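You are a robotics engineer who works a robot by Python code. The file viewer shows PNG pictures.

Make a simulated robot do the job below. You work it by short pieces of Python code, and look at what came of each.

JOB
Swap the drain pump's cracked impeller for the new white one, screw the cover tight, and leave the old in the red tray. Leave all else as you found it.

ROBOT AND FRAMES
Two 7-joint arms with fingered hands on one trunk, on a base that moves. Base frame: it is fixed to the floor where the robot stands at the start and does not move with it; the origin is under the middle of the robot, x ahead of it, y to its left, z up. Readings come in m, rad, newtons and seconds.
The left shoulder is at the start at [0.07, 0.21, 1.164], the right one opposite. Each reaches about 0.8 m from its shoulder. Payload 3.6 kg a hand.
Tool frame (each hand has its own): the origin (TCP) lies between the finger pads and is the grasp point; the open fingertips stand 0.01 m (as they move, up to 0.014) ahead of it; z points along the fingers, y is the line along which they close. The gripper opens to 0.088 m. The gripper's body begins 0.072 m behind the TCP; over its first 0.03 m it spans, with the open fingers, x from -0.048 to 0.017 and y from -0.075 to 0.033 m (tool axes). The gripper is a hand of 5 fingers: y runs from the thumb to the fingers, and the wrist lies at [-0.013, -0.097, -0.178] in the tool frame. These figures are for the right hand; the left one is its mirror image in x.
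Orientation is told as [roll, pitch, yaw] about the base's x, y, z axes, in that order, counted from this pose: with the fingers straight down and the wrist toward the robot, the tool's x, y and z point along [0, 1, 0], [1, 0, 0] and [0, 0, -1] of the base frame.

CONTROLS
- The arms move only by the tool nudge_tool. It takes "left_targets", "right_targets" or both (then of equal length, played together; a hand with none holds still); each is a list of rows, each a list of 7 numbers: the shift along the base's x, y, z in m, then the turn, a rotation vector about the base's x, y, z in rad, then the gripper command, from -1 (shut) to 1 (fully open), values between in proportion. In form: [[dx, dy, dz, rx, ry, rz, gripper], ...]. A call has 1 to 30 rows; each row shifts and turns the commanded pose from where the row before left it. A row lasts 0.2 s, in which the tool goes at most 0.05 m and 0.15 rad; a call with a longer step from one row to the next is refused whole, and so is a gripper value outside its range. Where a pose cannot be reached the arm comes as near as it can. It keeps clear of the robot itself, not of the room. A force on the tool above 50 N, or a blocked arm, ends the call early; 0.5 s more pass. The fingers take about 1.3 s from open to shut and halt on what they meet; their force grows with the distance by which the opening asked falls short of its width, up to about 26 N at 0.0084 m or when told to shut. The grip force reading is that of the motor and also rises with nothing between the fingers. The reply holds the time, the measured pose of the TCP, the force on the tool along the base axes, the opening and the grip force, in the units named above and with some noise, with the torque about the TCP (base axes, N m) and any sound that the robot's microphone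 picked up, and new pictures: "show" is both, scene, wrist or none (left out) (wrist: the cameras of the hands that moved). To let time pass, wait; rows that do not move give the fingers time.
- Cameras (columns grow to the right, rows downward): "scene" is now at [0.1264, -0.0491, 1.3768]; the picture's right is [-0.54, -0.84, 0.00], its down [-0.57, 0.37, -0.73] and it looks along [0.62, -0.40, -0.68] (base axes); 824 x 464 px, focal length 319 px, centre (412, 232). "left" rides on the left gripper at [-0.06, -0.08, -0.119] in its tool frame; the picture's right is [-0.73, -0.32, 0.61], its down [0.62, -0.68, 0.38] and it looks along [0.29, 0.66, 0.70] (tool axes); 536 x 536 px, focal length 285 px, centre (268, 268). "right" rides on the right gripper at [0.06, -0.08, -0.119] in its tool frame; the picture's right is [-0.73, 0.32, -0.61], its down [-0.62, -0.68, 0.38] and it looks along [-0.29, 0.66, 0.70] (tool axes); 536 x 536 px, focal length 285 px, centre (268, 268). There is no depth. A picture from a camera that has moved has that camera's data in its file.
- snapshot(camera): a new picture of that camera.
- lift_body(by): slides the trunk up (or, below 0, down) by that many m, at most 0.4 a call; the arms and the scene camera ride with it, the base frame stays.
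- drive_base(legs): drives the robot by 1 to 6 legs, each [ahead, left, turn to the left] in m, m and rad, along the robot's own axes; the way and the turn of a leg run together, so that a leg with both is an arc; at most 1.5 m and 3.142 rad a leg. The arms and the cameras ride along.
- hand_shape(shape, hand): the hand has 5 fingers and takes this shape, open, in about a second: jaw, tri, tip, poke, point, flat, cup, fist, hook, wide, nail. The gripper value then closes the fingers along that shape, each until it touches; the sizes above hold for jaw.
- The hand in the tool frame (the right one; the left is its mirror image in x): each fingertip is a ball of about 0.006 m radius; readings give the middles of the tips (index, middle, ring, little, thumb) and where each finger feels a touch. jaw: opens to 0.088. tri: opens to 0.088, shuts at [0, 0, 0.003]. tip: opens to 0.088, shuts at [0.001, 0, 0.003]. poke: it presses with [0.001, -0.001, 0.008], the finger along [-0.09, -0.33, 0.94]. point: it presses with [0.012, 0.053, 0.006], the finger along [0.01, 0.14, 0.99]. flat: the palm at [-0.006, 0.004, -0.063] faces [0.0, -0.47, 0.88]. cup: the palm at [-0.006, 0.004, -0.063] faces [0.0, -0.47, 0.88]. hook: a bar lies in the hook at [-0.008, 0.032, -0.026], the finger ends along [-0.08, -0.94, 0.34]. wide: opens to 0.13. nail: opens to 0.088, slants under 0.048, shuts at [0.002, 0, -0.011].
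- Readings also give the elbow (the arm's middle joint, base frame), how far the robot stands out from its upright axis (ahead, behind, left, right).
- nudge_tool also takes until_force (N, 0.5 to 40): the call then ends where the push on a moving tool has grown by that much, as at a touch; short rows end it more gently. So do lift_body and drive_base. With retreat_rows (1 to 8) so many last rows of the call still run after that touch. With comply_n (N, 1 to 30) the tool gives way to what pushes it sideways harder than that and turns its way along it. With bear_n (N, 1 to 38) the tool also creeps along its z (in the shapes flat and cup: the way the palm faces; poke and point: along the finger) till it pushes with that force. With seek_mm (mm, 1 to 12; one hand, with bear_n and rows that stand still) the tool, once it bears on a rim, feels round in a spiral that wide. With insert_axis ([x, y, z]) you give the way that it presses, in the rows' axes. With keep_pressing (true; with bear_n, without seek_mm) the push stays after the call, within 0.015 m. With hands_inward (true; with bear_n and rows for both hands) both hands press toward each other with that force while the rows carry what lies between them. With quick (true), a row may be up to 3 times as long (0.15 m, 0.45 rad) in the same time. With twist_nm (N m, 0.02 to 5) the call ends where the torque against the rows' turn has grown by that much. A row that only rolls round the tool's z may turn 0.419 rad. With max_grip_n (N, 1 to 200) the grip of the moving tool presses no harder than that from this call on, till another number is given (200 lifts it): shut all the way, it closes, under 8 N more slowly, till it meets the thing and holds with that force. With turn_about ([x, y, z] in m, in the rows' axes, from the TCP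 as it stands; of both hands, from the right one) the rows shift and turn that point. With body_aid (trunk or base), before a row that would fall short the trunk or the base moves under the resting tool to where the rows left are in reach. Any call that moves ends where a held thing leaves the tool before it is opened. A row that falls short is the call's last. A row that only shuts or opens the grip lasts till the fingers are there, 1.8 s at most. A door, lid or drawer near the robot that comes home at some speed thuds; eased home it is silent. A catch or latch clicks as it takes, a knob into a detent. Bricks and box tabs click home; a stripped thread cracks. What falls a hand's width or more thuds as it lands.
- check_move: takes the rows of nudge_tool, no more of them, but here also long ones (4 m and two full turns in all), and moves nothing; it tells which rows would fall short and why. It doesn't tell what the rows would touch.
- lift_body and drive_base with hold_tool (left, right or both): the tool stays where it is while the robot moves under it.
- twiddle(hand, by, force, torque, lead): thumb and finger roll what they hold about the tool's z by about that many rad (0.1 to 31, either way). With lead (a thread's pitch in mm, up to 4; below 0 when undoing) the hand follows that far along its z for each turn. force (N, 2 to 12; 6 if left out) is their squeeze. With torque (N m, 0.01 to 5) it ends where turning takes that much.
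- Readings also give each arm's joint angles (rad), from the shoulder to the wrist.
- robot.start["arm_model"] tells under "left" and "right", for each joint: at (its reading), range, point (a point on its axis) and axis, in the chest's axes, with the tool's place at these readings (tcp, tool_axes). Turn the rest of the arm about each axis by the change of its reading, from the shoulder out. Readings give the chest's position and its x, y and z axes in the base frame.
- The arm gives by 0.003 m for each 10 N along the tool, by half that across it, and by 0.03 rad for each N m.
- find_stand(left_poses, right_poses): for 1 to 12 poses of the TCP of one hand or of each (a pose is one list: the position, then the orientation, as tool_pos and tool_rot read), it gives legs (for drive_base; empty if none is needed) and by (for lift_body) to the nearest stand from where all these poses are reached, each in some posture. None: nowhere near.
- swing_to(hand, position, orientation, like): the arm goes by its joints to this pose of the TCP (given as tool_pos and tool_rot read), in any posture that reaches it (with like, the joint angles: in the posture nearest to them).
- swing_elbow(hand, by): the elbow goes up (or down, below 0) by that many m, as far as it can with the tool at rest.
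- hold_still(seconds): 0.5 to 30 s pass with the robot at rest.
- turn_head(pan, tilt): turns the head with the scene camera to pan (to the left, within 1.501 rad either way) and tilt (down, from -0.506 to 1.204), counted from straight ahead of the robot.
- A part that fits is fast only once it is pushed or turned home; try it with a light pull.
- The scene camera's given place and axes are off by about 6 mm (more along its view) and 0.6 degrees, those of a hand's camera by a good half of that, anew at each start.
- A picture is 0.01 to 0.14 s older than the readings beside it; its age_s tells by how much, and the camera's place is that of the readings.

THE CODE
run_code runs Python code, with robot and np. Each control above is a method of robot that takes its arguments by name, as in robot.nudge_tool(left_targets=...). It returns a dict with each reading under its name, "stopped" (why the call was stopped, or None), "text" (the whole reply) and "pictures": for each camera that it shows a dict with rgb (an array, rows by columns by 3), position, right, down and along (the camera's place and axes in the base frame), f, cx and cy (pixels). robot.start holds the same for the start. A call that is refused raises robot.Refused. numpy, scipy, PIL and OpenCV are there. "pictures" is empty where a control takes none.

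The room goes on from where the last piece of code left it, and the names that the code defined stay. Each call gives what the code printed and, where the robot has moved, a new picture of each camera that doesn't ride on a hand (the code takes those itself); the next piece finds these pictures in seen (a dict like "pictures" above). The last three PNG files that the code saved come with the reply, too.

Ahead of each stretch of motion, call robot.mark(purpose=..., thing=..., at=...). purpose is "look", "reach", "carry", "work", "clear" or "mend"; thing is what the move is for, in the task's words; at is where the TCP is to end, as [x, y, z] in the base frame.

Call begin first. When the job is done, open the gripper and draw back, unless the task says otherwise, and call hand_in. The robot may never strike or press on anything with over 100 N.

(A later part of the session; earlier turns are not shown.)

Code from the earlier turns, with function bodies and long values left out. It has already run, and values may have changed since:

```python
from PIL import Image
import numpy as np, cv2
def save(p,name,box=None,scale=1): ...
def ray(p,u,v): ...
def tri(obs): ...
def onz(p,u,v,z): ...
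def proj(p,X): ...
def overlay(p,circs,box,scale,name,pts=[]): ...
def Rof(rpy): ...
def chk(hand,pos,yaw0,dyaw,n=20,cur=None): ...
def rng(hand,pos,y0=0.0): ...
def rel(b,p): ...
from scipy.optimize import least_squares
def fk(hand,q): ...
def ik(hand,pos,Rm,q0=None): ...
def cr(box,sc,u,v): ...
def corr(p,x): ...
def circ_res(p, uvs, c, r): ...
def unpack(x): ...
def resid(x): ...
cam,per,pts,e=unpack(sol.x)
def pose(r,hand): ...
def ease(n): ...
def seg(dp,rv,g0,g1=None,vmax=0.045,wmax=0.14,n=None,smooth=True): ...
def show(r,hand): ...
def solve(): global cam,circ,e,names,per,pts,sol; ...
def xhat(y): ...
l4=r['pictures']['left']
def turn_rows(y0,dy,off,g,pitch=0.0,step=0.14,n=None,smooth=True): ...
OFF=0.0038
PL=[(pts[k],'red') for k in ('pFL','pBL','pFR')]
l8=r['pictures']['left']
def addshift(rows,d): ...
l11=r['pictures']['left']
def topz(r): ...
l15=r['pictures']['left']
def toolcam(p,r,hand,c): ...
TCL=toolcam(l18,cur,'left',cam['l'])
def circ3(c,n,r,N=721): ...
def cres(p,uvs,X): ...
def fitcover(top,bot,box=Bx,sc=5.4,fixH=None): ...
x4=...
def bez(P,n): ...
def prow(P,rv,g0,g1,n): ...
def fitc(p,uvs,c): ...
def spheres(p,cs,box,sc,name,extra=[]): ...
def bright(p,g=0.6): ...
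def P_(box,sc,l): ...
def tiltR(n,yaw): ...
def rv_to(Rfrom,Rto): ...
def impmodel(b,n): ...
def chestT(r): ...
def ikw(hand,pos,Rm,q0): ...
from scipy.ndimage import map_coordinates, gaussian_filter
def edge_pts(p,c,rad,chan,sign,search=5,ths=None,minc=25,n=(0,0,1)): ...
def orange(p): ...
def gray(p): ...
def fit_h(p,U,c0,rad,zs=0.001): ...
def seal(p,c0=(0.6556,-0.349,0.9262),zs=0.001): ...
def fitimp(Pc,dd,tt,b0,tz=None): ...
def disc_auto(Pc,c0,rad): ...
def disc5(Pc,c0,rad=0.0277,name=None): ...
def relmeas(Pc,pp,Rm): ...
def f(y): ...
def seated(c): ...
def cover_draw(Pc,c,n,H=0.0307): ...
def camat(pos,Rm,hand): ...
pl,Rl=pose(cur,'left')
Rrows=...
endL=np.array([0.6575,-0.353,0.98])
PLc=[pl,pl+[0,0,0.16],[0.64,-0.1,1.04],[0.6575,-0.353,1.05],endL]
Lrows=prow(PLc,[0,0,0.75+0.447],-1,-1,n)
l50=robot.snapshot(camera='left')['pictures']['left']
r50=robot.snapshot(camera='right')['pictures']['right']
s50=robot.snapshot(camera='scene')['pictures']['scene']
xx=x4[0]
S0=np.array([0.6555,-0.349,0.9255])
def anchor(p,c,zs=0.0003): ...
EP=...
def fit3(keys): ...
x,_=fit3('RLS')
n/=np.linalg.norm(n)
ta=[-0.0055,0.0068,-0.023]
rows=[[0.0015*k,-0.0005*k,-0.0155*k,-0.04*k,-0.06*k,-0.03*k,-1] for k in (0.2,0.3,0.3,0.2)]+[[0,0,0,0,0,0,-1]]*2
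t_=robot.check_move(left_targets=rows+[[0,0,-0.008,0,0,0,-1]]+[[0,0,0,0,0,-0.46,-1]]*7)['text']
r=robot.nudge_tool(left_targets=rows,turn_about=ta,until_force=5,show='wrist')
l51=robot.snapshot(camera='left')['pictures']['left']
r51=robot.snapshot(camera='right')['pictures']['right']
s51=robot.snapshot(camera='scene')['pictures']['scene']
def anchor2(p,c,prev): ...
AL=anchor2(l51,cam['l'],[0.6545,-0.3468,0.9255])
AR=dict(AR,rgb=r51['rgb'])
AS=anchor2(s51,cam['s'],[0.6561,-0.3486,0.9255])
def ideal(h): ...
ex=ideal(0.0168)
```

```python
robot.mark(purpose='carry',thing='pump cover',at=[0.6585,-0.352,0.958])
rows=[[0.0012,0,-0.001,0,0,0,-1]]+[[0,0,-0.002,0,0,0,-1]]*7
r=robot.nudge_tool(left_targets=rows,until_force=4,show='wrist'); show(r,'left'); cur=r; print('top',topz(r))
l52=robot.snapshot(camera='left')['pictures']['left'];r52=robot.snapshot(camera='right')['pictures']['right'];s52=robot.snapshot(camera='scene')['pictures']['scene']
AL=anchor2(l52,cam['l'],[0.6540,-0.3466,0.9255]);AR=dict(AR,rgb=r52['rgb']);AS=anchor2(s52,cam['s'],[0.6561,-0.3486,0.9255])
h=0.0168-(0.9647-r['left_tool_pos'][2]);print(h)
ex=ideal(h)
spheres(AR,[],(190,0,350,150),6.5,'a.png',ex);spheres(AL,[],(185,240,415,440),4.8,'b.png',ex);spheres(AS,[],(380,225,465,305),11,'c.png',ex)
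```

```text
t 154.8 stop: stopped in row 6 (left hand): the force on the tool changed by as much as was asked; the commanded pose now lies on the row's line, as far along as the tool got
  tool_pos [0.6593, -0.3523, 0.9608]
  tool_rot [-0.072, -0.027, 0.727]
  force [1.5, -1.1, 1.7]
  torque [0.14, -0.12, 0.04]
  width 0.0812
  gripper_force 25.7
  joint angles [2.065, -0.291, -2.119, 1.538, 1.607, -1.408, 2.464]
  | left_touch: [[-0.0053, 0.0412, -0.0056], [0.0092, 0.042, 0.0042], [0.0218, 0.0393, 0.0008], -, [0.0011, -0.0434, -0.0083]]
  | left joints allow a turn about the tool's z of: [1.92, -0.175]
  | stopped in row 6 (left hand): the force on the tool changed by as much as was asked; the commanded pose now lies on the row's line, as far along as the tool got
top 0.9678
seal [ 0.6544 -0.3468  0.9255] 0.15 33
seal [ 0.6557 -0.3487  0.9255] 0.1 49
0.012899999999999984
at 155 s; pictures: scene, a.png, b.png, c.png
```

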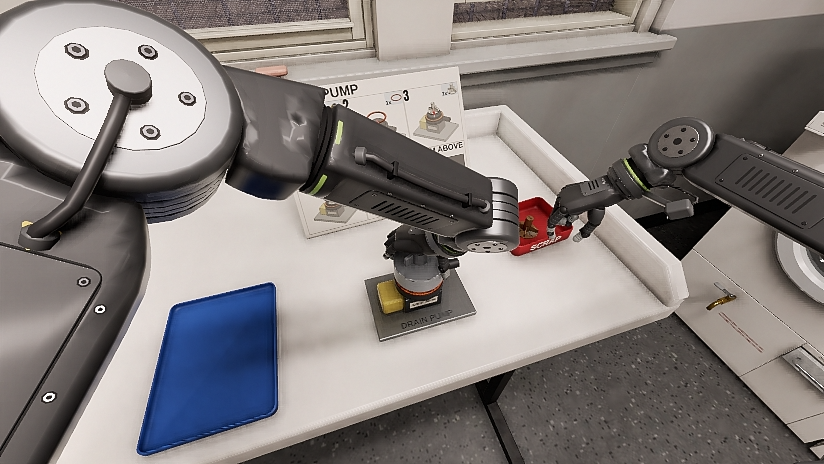

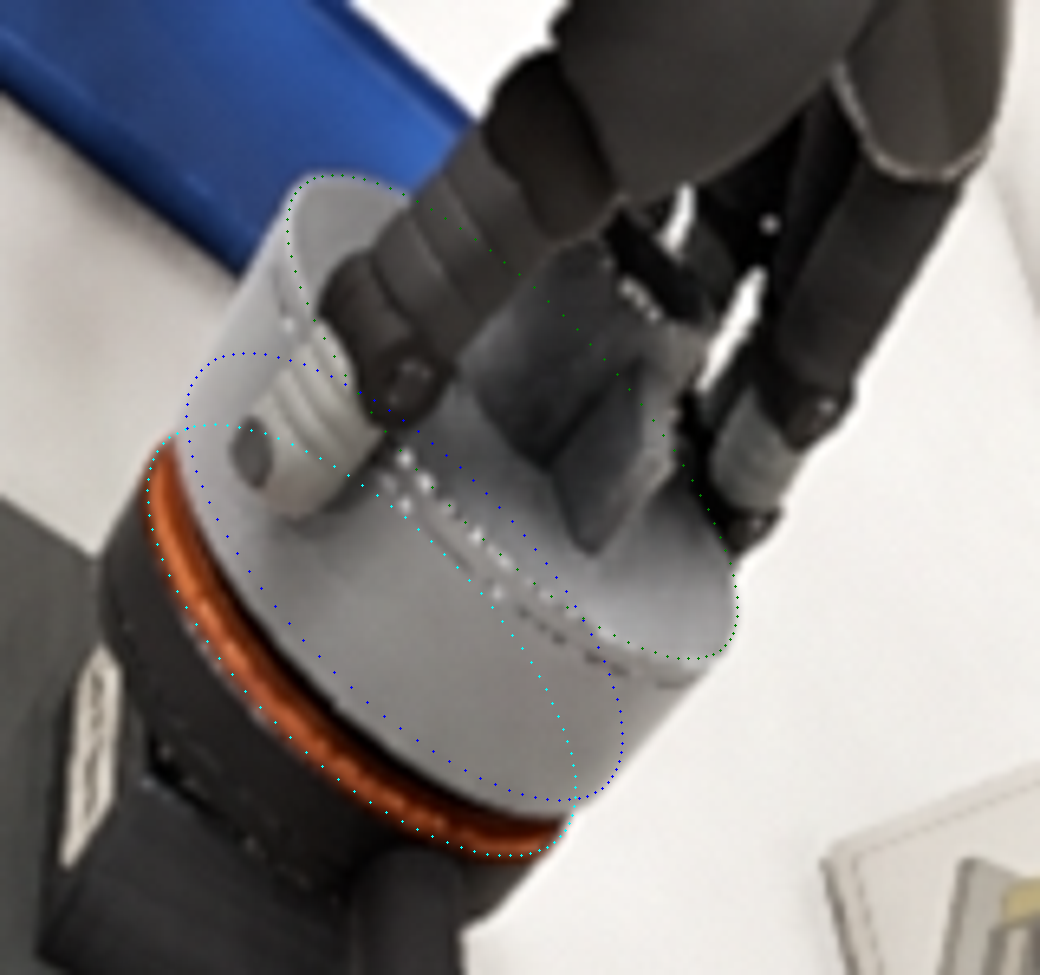

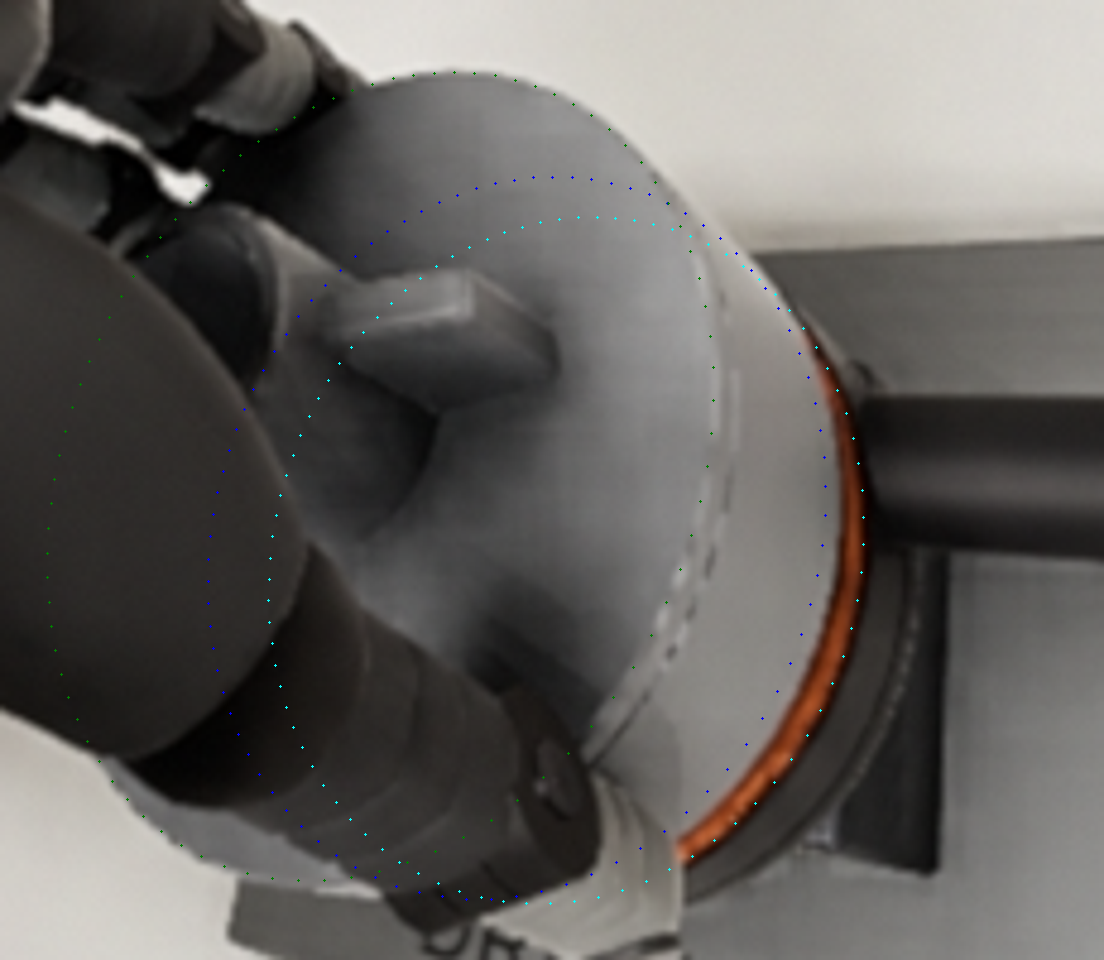

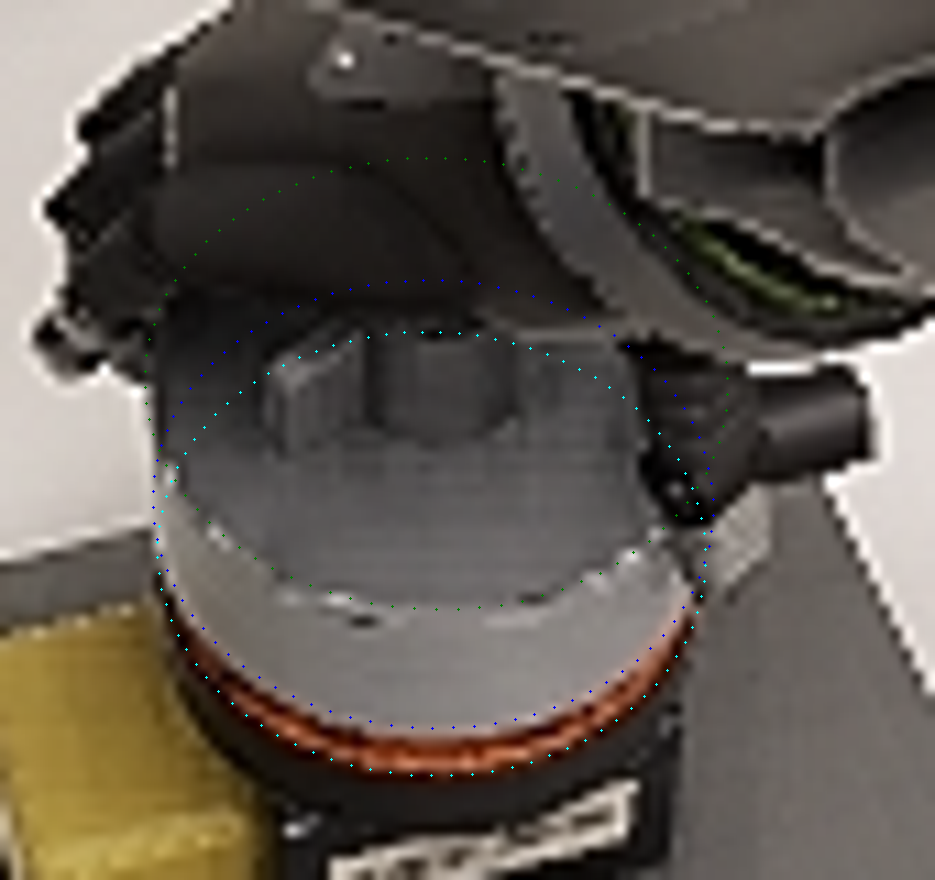

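```python
EP={'R':(AR,P_((190,0),6.5,[(286,190),(278,270),(292,330),(385,480),(405,508),(497,595),(560,640),(610,667),(680,685),(728,655),(738,605),(345,173)]),P_((190,0),6.5,[(176,430),(185,490),(225,570),(290,655),(370,735),(450,790),(520,814),(565,815)])),
'L':(AL,P_((185,240),4.8,[(380,82),(460,71),(540,88),(610,130),(105,765),(160,825),(250,872),(330,885),(725,300),(737,390),(730,490),(710,570),(680,645),(630,720)]),P_((185,240),4.8,[(770,270),(815,350),(838,450),(840,540),(822,630),(785,715),(735,780),(690,825)])),
'S':(AS,P_((380,225),11,[(152,390),(215,535),(360,618),(450,625),(520,615),(630,555)]),P_((380,225),11,[(160,570),(200,640),(300,715),(430,742),(560,715),(650,655),(690,600)]))}
for keys in ('RLS','RS','RL','R','L'):
    x,e_=fit3(keys);print(keys,(x[:3]-S0).round(4),x[3:].round(4),round(e_,2))
x,_=fit3('RLS');n=np.array([x[3],x[4],1.]);n/=np.linalg.norm(n)
ex=ideal(0.0095)
spheres(AR,[],(190,0,350,150),6.5,'a.png',ex);spheres(AL,[],(185,240,415,440),4.8,'b.png',ex)
```

```text
RLS [0.0005 0.0003 0.0103] [-0.0125 -0.0399  0.0303  0.0436] 0.83
RS [-0.0001  0.0016  0.0106] [-0.0042 -0.0643  0.0299  0.0433] 0.71
RL [0.0004 0.0001 0.0106] [-0.0115 -0.0438  0.0304  0.0434] 0.87
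R [-0.0021 -0.008   0.0155] [-0.0041 -0.0608  0.0289  0.043 ] 0.37
L [ 0.0004 -0.0014  0.0124] [-0.0191 -0.031   0.0302  0.043 ] 0.6
at 155 s; pictures: a.png, b.png
```

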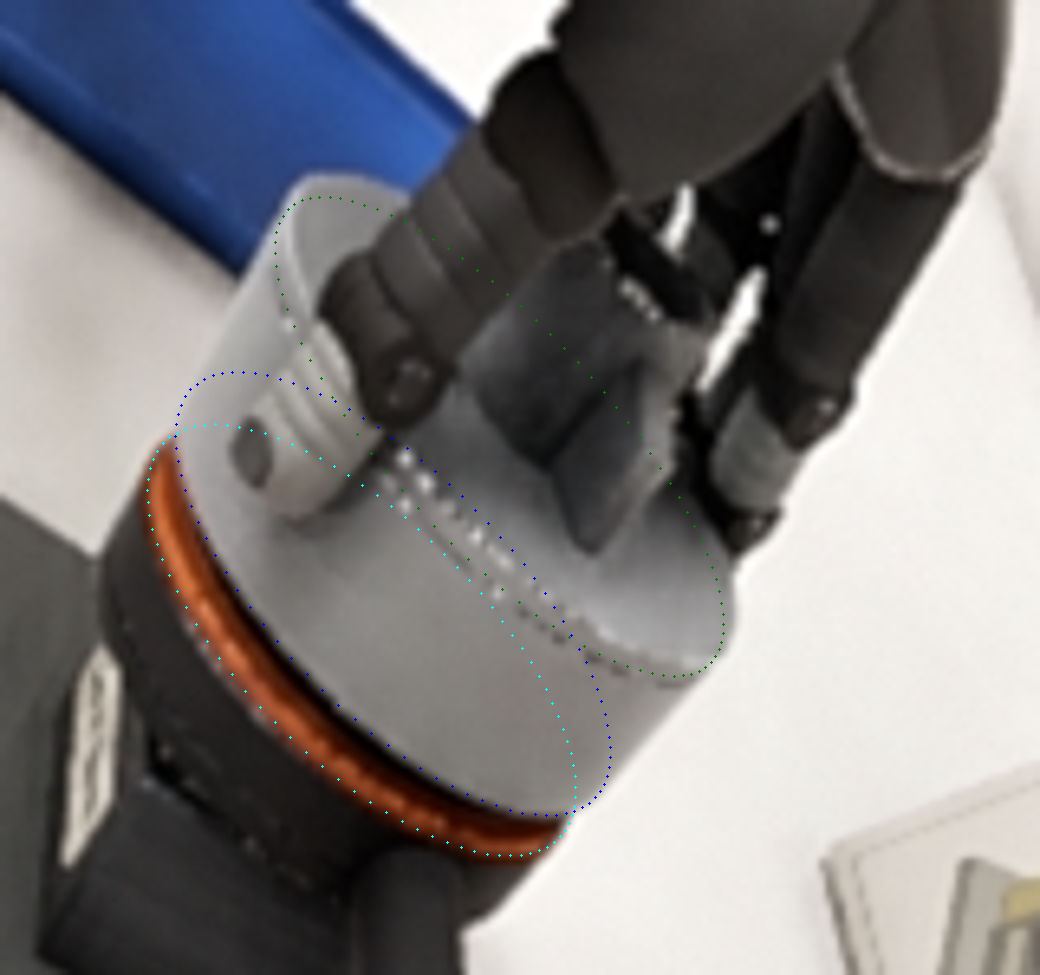

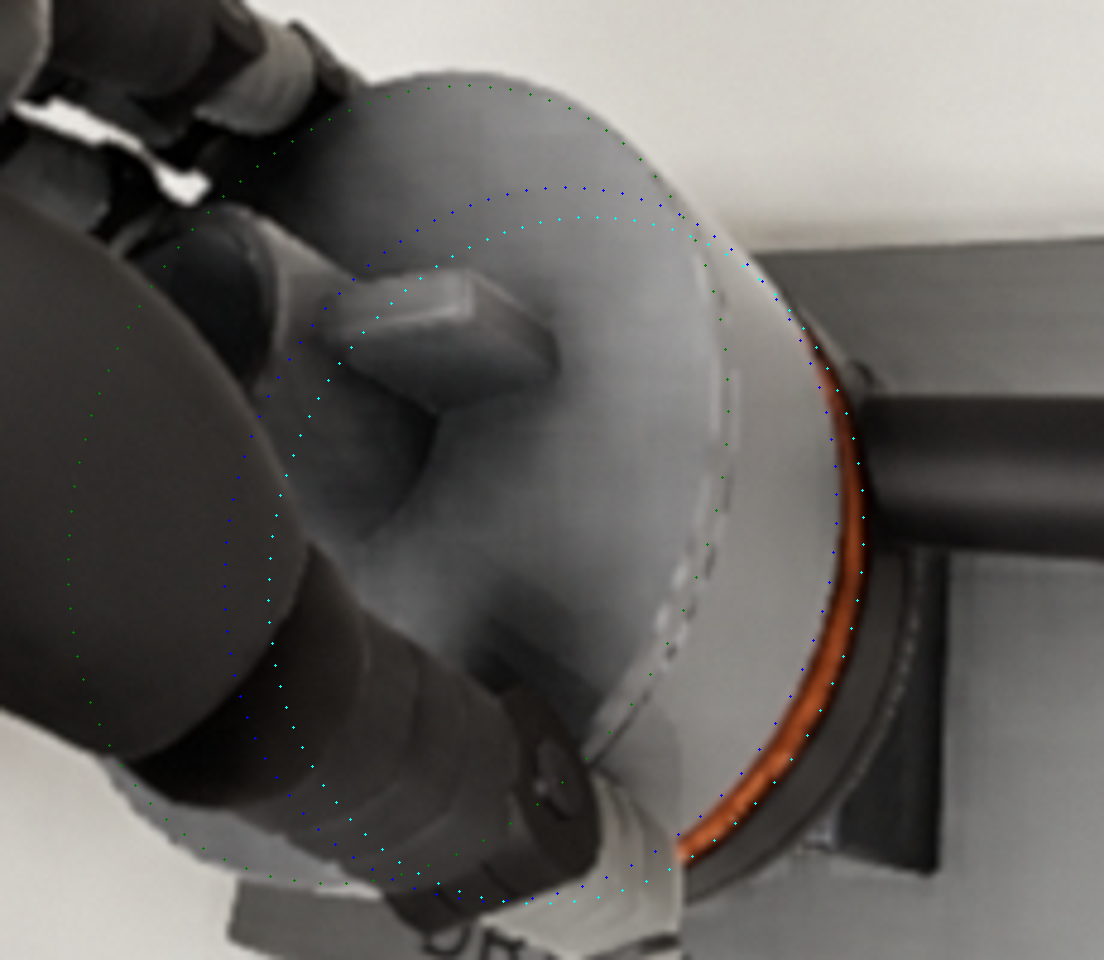

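```python
pl,Rl=pose(cur,'left');ta=Rl@np.array([0.0050,-0.0006,-0.007]);print(ta)
robot.mark(purpose='work',thing='screw the pump cover on',at=[0.652,-0.344,0.957])
n=26;e_=ease(n);dy=-3.2
rows=[[0.002*(e_[i+1]-e_[i]),0.0005*(e_[i+1]-e_[i]),0,0,0,dy*(e_[i+1]-e_[i]),-1] for i in range(n)]
rows=[[float(v) for v in x] for x in rows];print(min(x[5] for x in rows))
try:
    r=robot.nudge_tool(left_targets=rows+[[0,0,0,0,0,0,-1]]*2,turn_about=[float(v) for v in ta],bear_n=5,twist_nm=0.4,show='wrist'); show(r,'left'); cur=r; print('top',topz(r))
    l53=robot.snapshot(camera='left')['pictures']['left'];r53=robot.snapshot(camera='right')['pictures']['right']
    spheres(dict(AR,rgb=r53['rgb']),[],(190,0,350,150),6.5,'a.png',ideal(0.0095)); overlay(corr(l53,cam['l']),[],(100,150,536,536),2.4,'b.png',PL)
except robot.Refused as ex: print('refused',ex)
```

```text
[-0.00423095  0.00358497  0.00660356]
-0.15447871747614067
t 160.6 stop: None
  tool_pos [0.6508, -0.3448, 0.9598]
  tool_rot [-0.072, -0.019, -2.478]
  force [-6.8, 1.6, 3.9]
  torque [-0.06, 0.06, 0.01]
  width 0.0813
  gripper_force 26.2
  joint angles [1.662, -0.024, -1.843, 1.016, 2.473, -1.426, -1.567]
  | left_mean force: [-6.58, 1.5, 5.01]
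  | left_touch: [[-0.0049, 0.04, -0.0051], [0.008, 0.0421, 0.0038], [0.0219, 0.039, 0.001], -, [0.0002, -0.0434, -0.0061]]
  | right_mean force: [0.31, 0.27, -0.15]
  | left joints allow a turn about the tool's z of: [0.0, -1.571]
top 0.9654
at 161 s; pictures: scene, a.png, b.png
```

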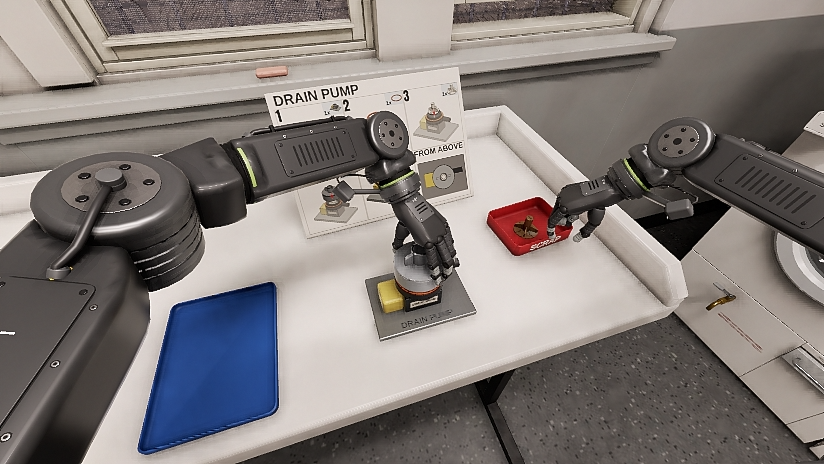

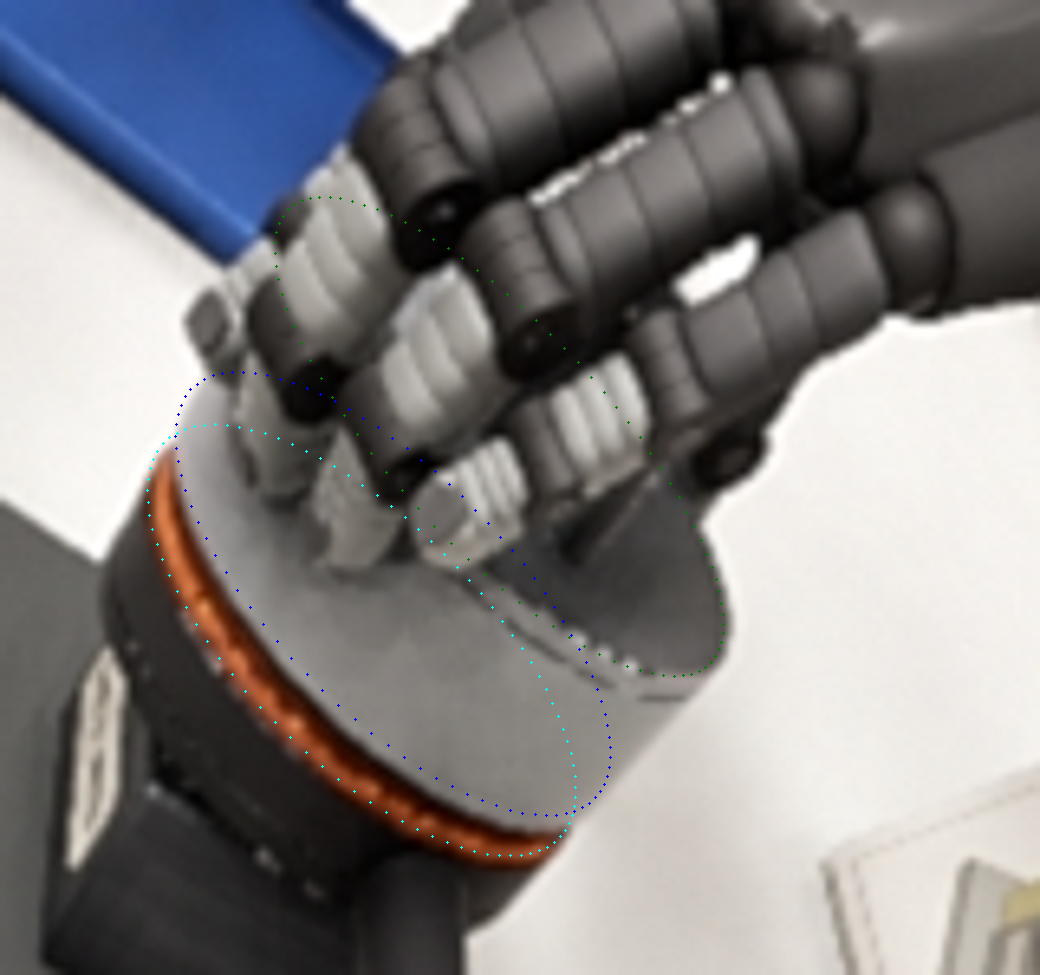

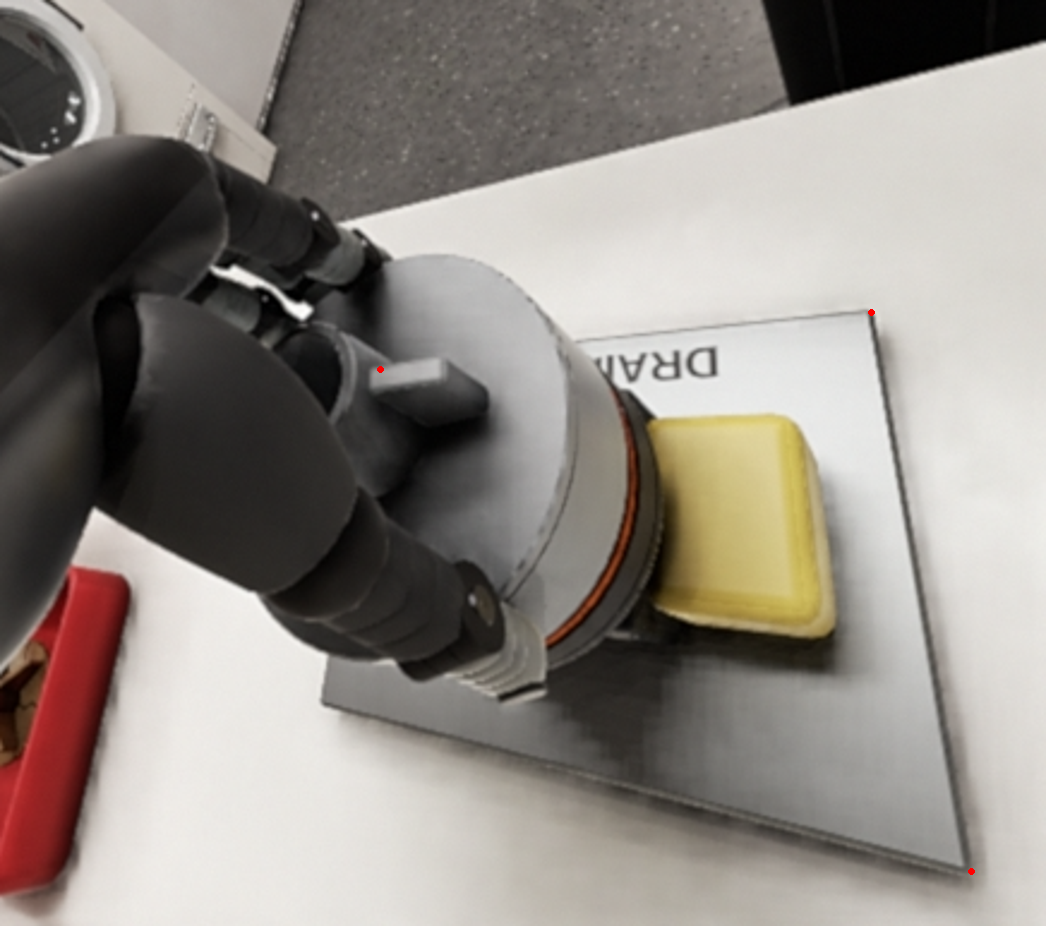

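```python
def windback(top,ytar=0.75,xy=(0.657,-0.3528)):
    r=robot.nudge_tool(left_targets=[[0,0,0,0,0,0,0.68]])
    p,Rm=pose(r,'left');y0=r['left_tool_rot'][2]
    rows=[]
    tilt=np.hypot(*r['left_tool_rot'][:2])
    if tilt>0.02:
        rv=rv_to(Rm,Rof([0,0,y0+0.1]));rows.append([0,0,0,*map(float,rv),0.68]);y0+=0.1
    b=turn_rows(y0,ytar-y0,OFF,0.68,0.0,step=0.30)
    d=np.r_[xy,top-0.0125]-p-np.sum([x[:3] for x in b],0)
    rows+=addshift(b,d)+[[0,0,0,0,0,0,0.55]]
    r=robot.nudge_tool(left_targets=rows);show(r,'left')
    assert r['stopped'] is None and np.linalg.norm(np.array(r['left_tool_pos'])-np.r_[xy,top-0.0125])<0.0035
    r=robot.nudge_tool(left_targets=[[0,0,0,0,0,0,-1]]*3,show='wrist');show(r,'left');print('top',topz(r))
    return r
def stroke(dy,tw,n=None,y0=0.75,smooth=True):
    rows=addshift(turn_rows(y0,dy,0.0048,-1,0.0,n=n,smooth=smooth),np.array([0.0018,0.0005,0])*abs(dy)/3.25)
    r=robot.nudge_tool(left_targets=rows+[[0,0,0,0,0,0,-1]]*2,bear_n=5,twist_nm=tw,show='wrist');show(r,'left');print('top',topz(r))
    return r
def views(r,h):
    rr=robot.snapshot(camera='right')['pictures']['right'];ll=robot.snapshot(camera='left')['pictures']['left']
    spheres(dict(AR,rgb=rr['rgb']),[],(190,0,350,150),6.5,'a.png',ideal(h)); overlay(corr(ll,cam['l']),[],(100,150,536,536),2.4,'b.png',PL)
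    return ll,rr
robot.mark(purpose='work',thing='screw the pump cover on',at=[0.657,-0.353,0.953])
r=windback(0.9654)
robot.mark(purpose='work',thing='screw the pump cover on',at=[0.653,-0.345,0.952])
r=stroke(-3.25,0.4,n=26);cur=r
l54,r54=views(r,0.0055)
```

```text
t 172.3 stop: None
  tool_pos [0.6602, -0.3524, 0.9519]
  tool_rot [0.001, 0.0, 0.753]
  force [0.5, -0.1, 0.1]
  torque [-0.01, -0.01, -0.03]
  width 0.0992
  gripper_force 0.1
  joint angles [2.044, -0.326, -2.145, 1.449, 1.695, -1.421, 2.382]
  | left joints allow a turn about the tool's z of: [1.745, 0.0]
t 174.0 stop: None
  tool_pos [0.6583, -0.3529, 0.9537]
  tool_rot [-0.002, 0.003, 0.751]
  force [-1.1, -1.9, 5.5]
  torque [-0.09, 0.05, -0.04]
  width 0.078
  gripper_force 25.8
  joint angles [2.046, -0.323, -2.142, 1.449, 1.695, -1.421, 2.379]
  | left_mean force: [-0.78, -1.02, 1.82]
  | left_touch: [[-0.0053, 0.0403, -0.0118], [0.0095, 0.0425, 0.0036], [0.0213, 0.0397, 0.0002], -, [-0.0019, -0.0419, -0.0114]]
  | right_mean force: [-0.19, 0.0, 0.01]
  | left joints allow a turn about the tool's z of: [1.745, 0.0]
top 0.9653
t 180.0 stop: None
  tool_pos [0.6523, -0.344, 0.9526]
  tool_rot [0.003, 0.0, -2.5]
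  force [-9.9, 4.3, 4.7]
  torque [-0.05, -0.06, 0.0]
  width 0.0793
  gripper_force 26.5
  joint angles [1.559, 0.035, -1.662, 1.094, 2.253, -1.424, -1.525]
  | left_mean force: [-9.47, 4.26, 4.65]
  | left_touch: [[-0.0056, 0.0415, -0.0106], [0.0084, 0.0432, 0.0049], [0.0203, 0.0415, 0.0007], -, [-0.0006, -0.0412, -0.0111]]
  | right_mean force: [-0.18, 0.19, 0.35]
  | left joints allow a turn about the tool's z of: [0.0, -1.222]
top 0.9634
at 180 s; pictures: scene, a.png, b.png
```

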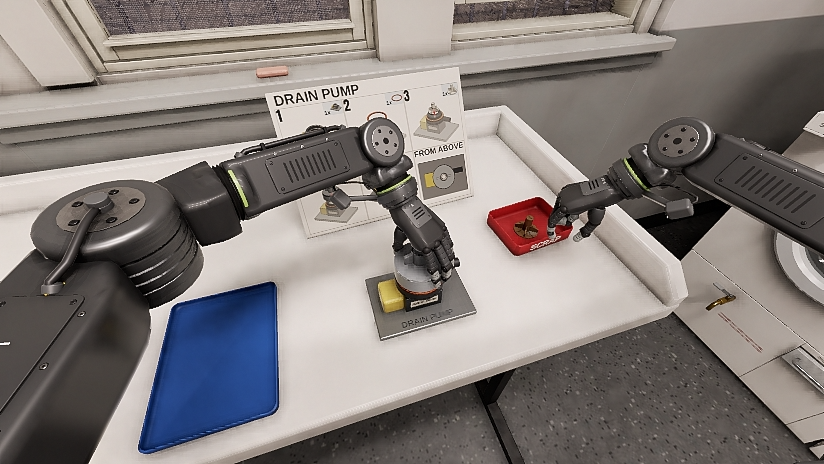

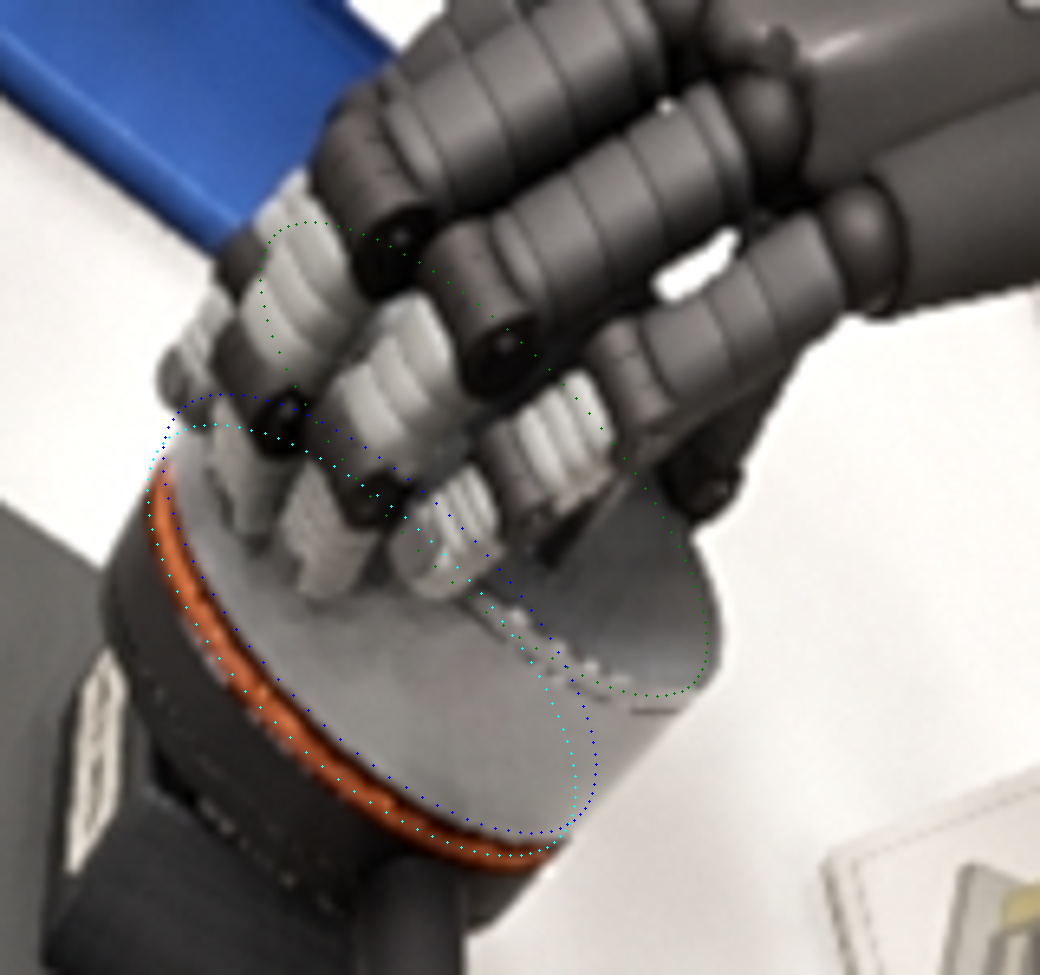

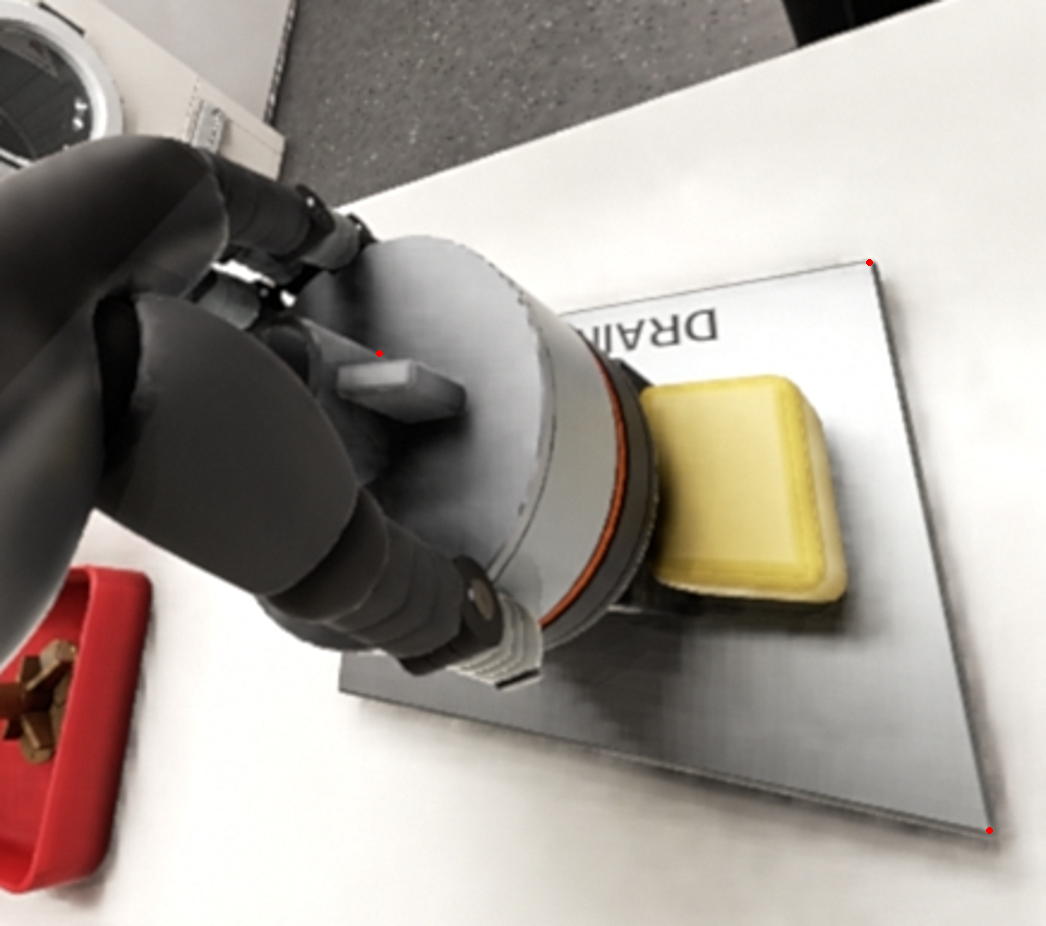

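```python
def stroke(dy,tw,n=None,y0=0.75,smooth=True,bear=5):
    rows=addshift(turn_rows(y0,dy,0.0048,-1,0.0,n=n,smooth=smooth),np.array([0.0008,0.001,0])*abs(dy)/3.25)
    r=robot.nudge_tool(left_targets=rows+[[0,0,0,0,0,0,-1]]*2,bear_n=bear,twist_nm=tw,show='wrist');show(r,'left');print('top',topz(r))
    return r
robot.mark(purpose='work',thing='screw the pump cover on',at=[0.657,-0.353,0.951])
r=windback(0.9634,xy=(0.656,-0.3528))
robot.mark(purpose='work',thing='screw the pump cover on',at=[0.653,-0.345,0.95])
r=stroke(-3.25,0.4,n=26);cur=r
l55,r55=views(r,0.0035)
```

```text
t 186.8 stop: None
  tool_pos [0.658, -0.3519, 0.9504]
  tool_rot [-0.001, 0.005, 0.746]
  force [0.9, 0.7, 1.2]
  torque [-0.02, -0.01, 0.02]
  width 0.1002
  gripper_force 0.1
  joint angles [2.037, -0.318, -2.14, 1.463, 1.681, -1.419, 2.389]
  | left joints allow a turn about the tool's z of: [1.745, 0.0]
t 188.3 stop: None
  tool_pos [0.6584, -0.3528, 0.9527]
  tool_rot [-0.003, 0.003, 0.744]
  force [0.5, -1.1, 5.8]
  torque [0.03, 0.01, -0.06]
  width 0.0816
  gripper_force 26.0
  joint angles [2.04, -0.316, -2.138, 1.463, 1.681, -1.419, 2.386]
  | left_mean force: [0.78, -0.04, 2.4]
  | left_touch: [[-0.006, 0.0419, -0.0119], [0.0093, 0.0437, 0.0041], [0.022, 0.0395, -0.0006], -, [-0.0022, -0.0408, -0.0106]]
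  | right_mean force: [-0.1, -0.13, -0.16]
  | left joints allow a turn about the tool's z of: [1.745, 0.0]
top 0.964
t 194.2 stop: None
  tool_pos [0.6519, -0.3436, 0.9521]
  tool_rot [0.003, -0.001, -2.496]
  force [-1.9, 1.4, 3.6]
  torque [-0.02, -0.02, 0.04]
  width 0.081
  gripper_force 26.1
  joint angles [1.538, 0.047, -1.63, 1.119, 2.213, -1.426, -1.503]
  | left_mean force: [0.2, 0.95, 5.25]
  | left_touch: [[-0.0039, 0.0421, -0.011], [0.0094, 0.042, 0.0038], [0.022, 0.0393, 0.0009], -, [-0.0001, -0.0424, -0.012]]
  | right_mean force: [-0.08, 0.42, -0.03]
  | left joints allow a turn about the tool's z of: [0.175, -1.222]
top 0.9636
at 194 s; pictures: scene, a.png, b.png
```

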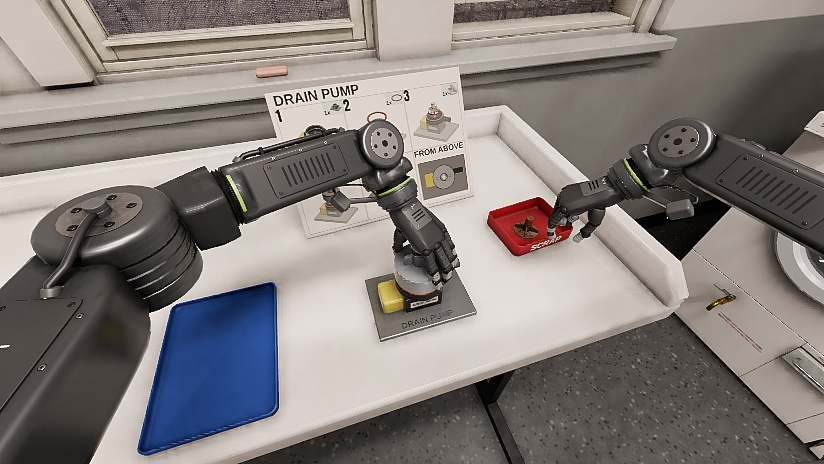

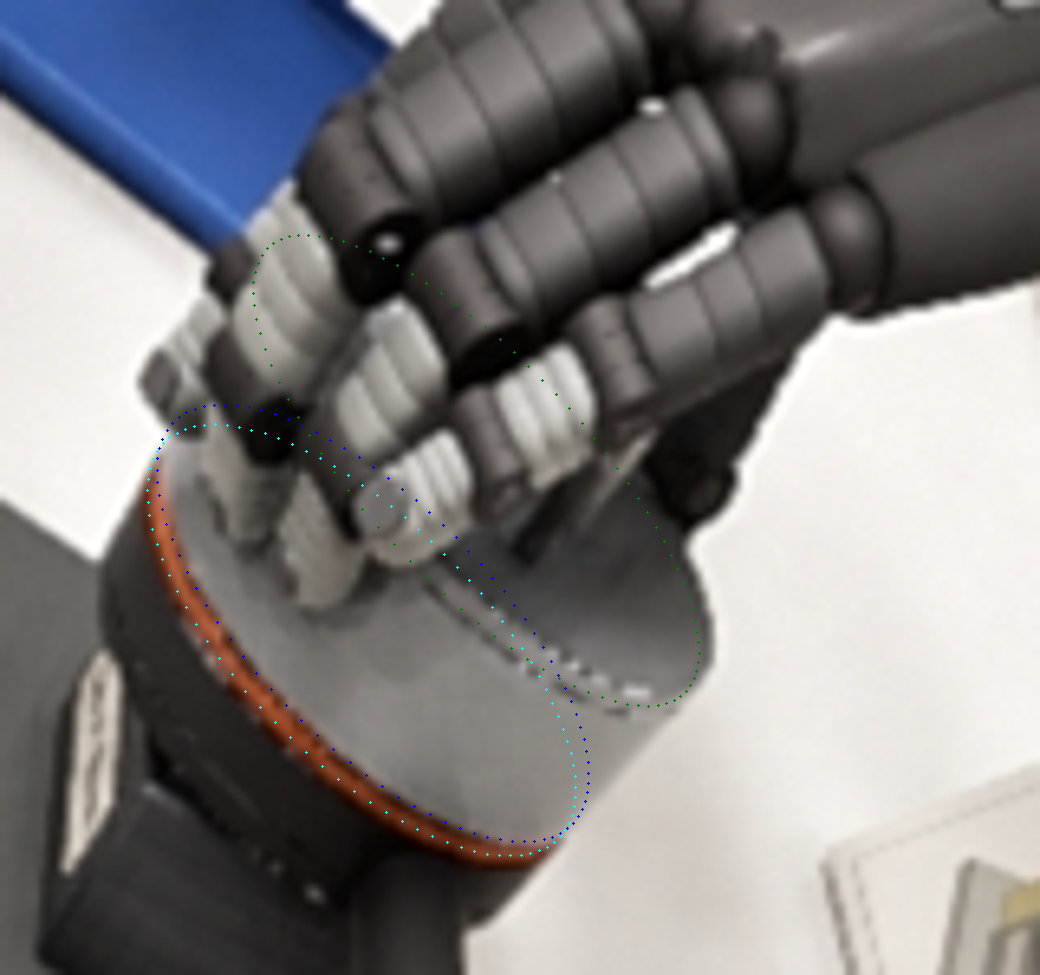

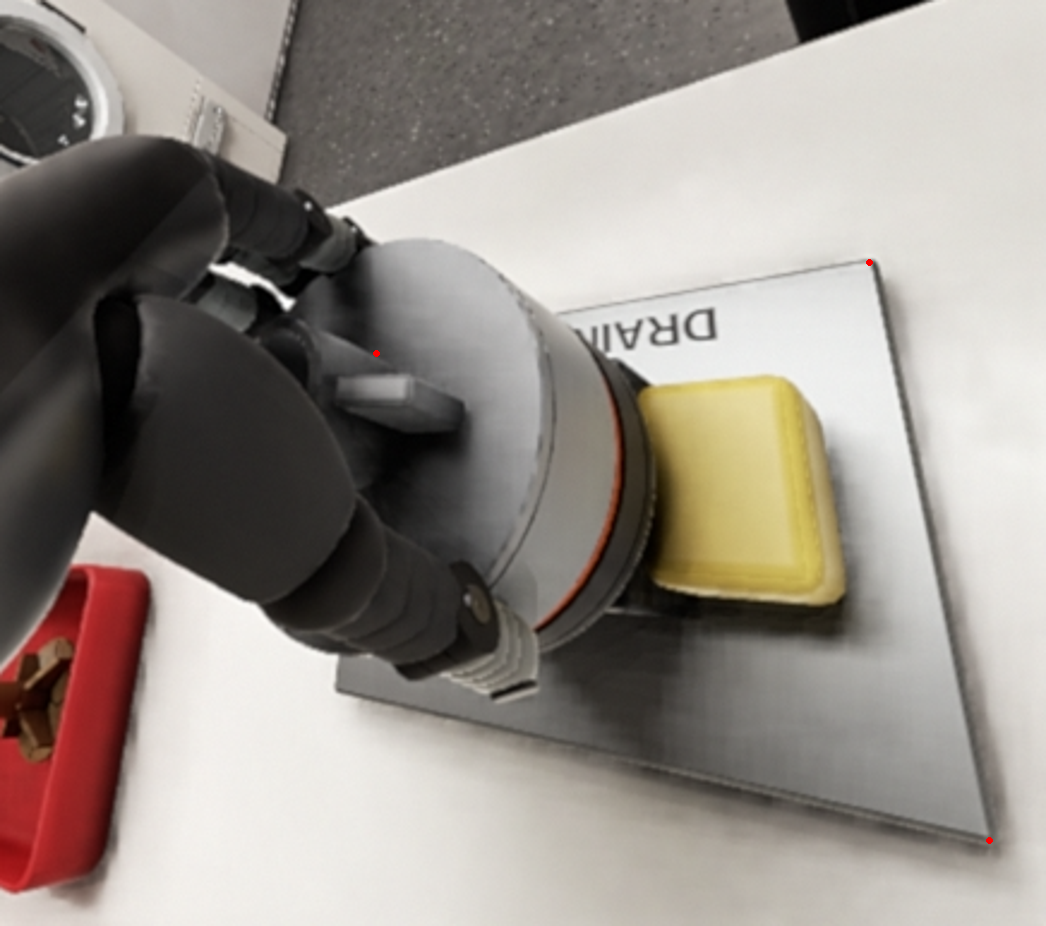

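```python
from scipy.signal import find_peaks
def profile(p):
    g=gray(p);o=orange(p);Pc=corr(p,cam['l'])
    out=[]
    for v in (335,345,355,365):
        u=np.arange(335,385,0.1);pr=map_coordinates(g,[np.full_like(u,v)-.5,u-.5],order=3);po=map_coordinates(o,[np.full_like(u,v)-.5,u-.5],order=3)
        k=np.argmax(po);base=np.median(po[:50]);out.append(np.sum(np.clip(po[max(k-50,0):k+50]-base-3,0,None))*0.1)
    return np.round(out,0)
im=Image.new('RGB',(6*190,560),'white')
for i,(nm,p_) in enumerate((('0',l4),('3.25',l8),('6.5',l11),('9.75',l15),('l54',l54),('l55',l55))):
    print(nm,profile(p_));im.paste(Image.fromarray(np.array(p_['rgb'])).crop((343,305,381,417)).resize((190,560),Image.BICUBIC),(190*i,0))
im.save('a.png')
```

```text
0 [121.  79.  55.  84.]
3.25 [181. 178. 207. 208.]
6.5 [207. 253. 227. 255.]
9.75 [212. 189. 266. 265.]
l54 [198. 249. 261. 252.]
l55 [133. 153. 182. 202.]
at 194 s; pictures: a.png
```

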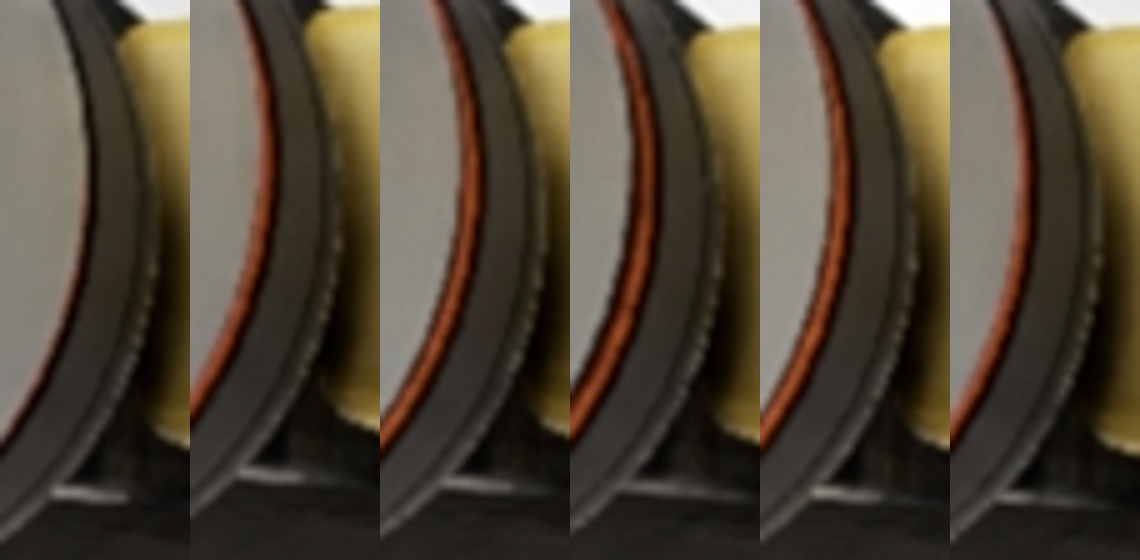

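```python
robot.mark(purpose='work',thing='screw the pump cover tight',at=[0.657,-0.353,0.95])
r=windback(0.962,ytar=0.78,xy=(0.6565,-0.353))
robot.mark(purpose='work',thing='screw the pump cover tight',at=[0.652,-0.346,0.949])
y0=r['left_tool_rot'][2]
steps=[0.07,0.11]+[0.14]*11+[0.11,0.09,0.07]+[0.05]*13
ys=y0-np.r_[0,np.cumsum(steps)];print(ys[-1]-y0,len(steps))
def rows_for(ys):
    rows=[]
    for a,b in zip(ys[:-1],ys[1:]):
        d=-0.0048*(xhat(b)-xhat(a))+np.array([0.0008,0.001])*abs(b-a)/3.25
        rows.append([float(d[0]),float(d[1]),0,0,0,float(b-a),-1])
    return rows
r=robot.nudge_tool(left_targets=rows_for(ys),bear_n=5,twist_nm=0.3,show='wrist');show(r,'left');print('top',topz(r));cur=r
l56,r56=views(r,0.002)
```

```text
t 201.2 stop: None
  tool_pos [0.6563, -0.3525, 0.9476]
  tool_rot [0.001, 0.003, 0.781]
  force [-0.4, 0.4, 0.3]
  torque [0.0, 0.03, 0.02]
  width 0.1005
  gripper_force 0.0
  joint angles [2.049, -0.344, -2.164, 1.445, 1.724, -1.41, 2.405]
  | left joints allow a turn about the tool's z of: [1.745, 0.0]
t 202.8 stop: None
  tool_pos [0.6571, -0.3531, 0.9487]
  tool_rot [-0.001, 0.005, 0.781]
  force [2.1, 1.4, 7.1]
  torque [-0.06, 0.04, -0.01]
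  width 0.0815
  gripper_force 25.6
  joint angles [2.053, -0.34, -2.161, 1.443, 1.724, -1.412, 2.402]
  | left_mean force: [1.77, 1.11, 3.26]
  | left_touch: [[-0.0049, 0.0433, -0.0128], [0.0074, 0.0441, 0.003], [0.0221, 0.04, 0.0001], -, [0.0001, -0.0409, -0.0122]]
  | right_mean force: [0.06, -0.04, -0.09]
  | left joints allow a turn about the tool's z of: [1.745, 0.0]
top 0.9612
-2.639999999999999 29
t 209.1 stop: None
  tool_pos [0.6498, -0.3475, 0.9501]
  tool_rot [0.0, 0.0, -1.857]
  force [0.2, 1.8, 3.7]
  torque [-0.18, 0.07, 0.04]
  width 0.0808
  gripper_force 26.2
  joint angles [1.635, 0.236, -1.765, 1.492, 2.107, -0.899, -0.815]
  | left_touch: [[-0.0066, 0.0408, -0.013], [0.0073, 0.0418, 0.0046], [0.0236, 0.038, 0.0018], -, [-0.0004, -0.0426, -0.0125]]
  | left joints allow a turn about the tool's z of: [0.698, -0.524]
top 0.9628
at 209 s; pictures: scene, a.png, b.png
```

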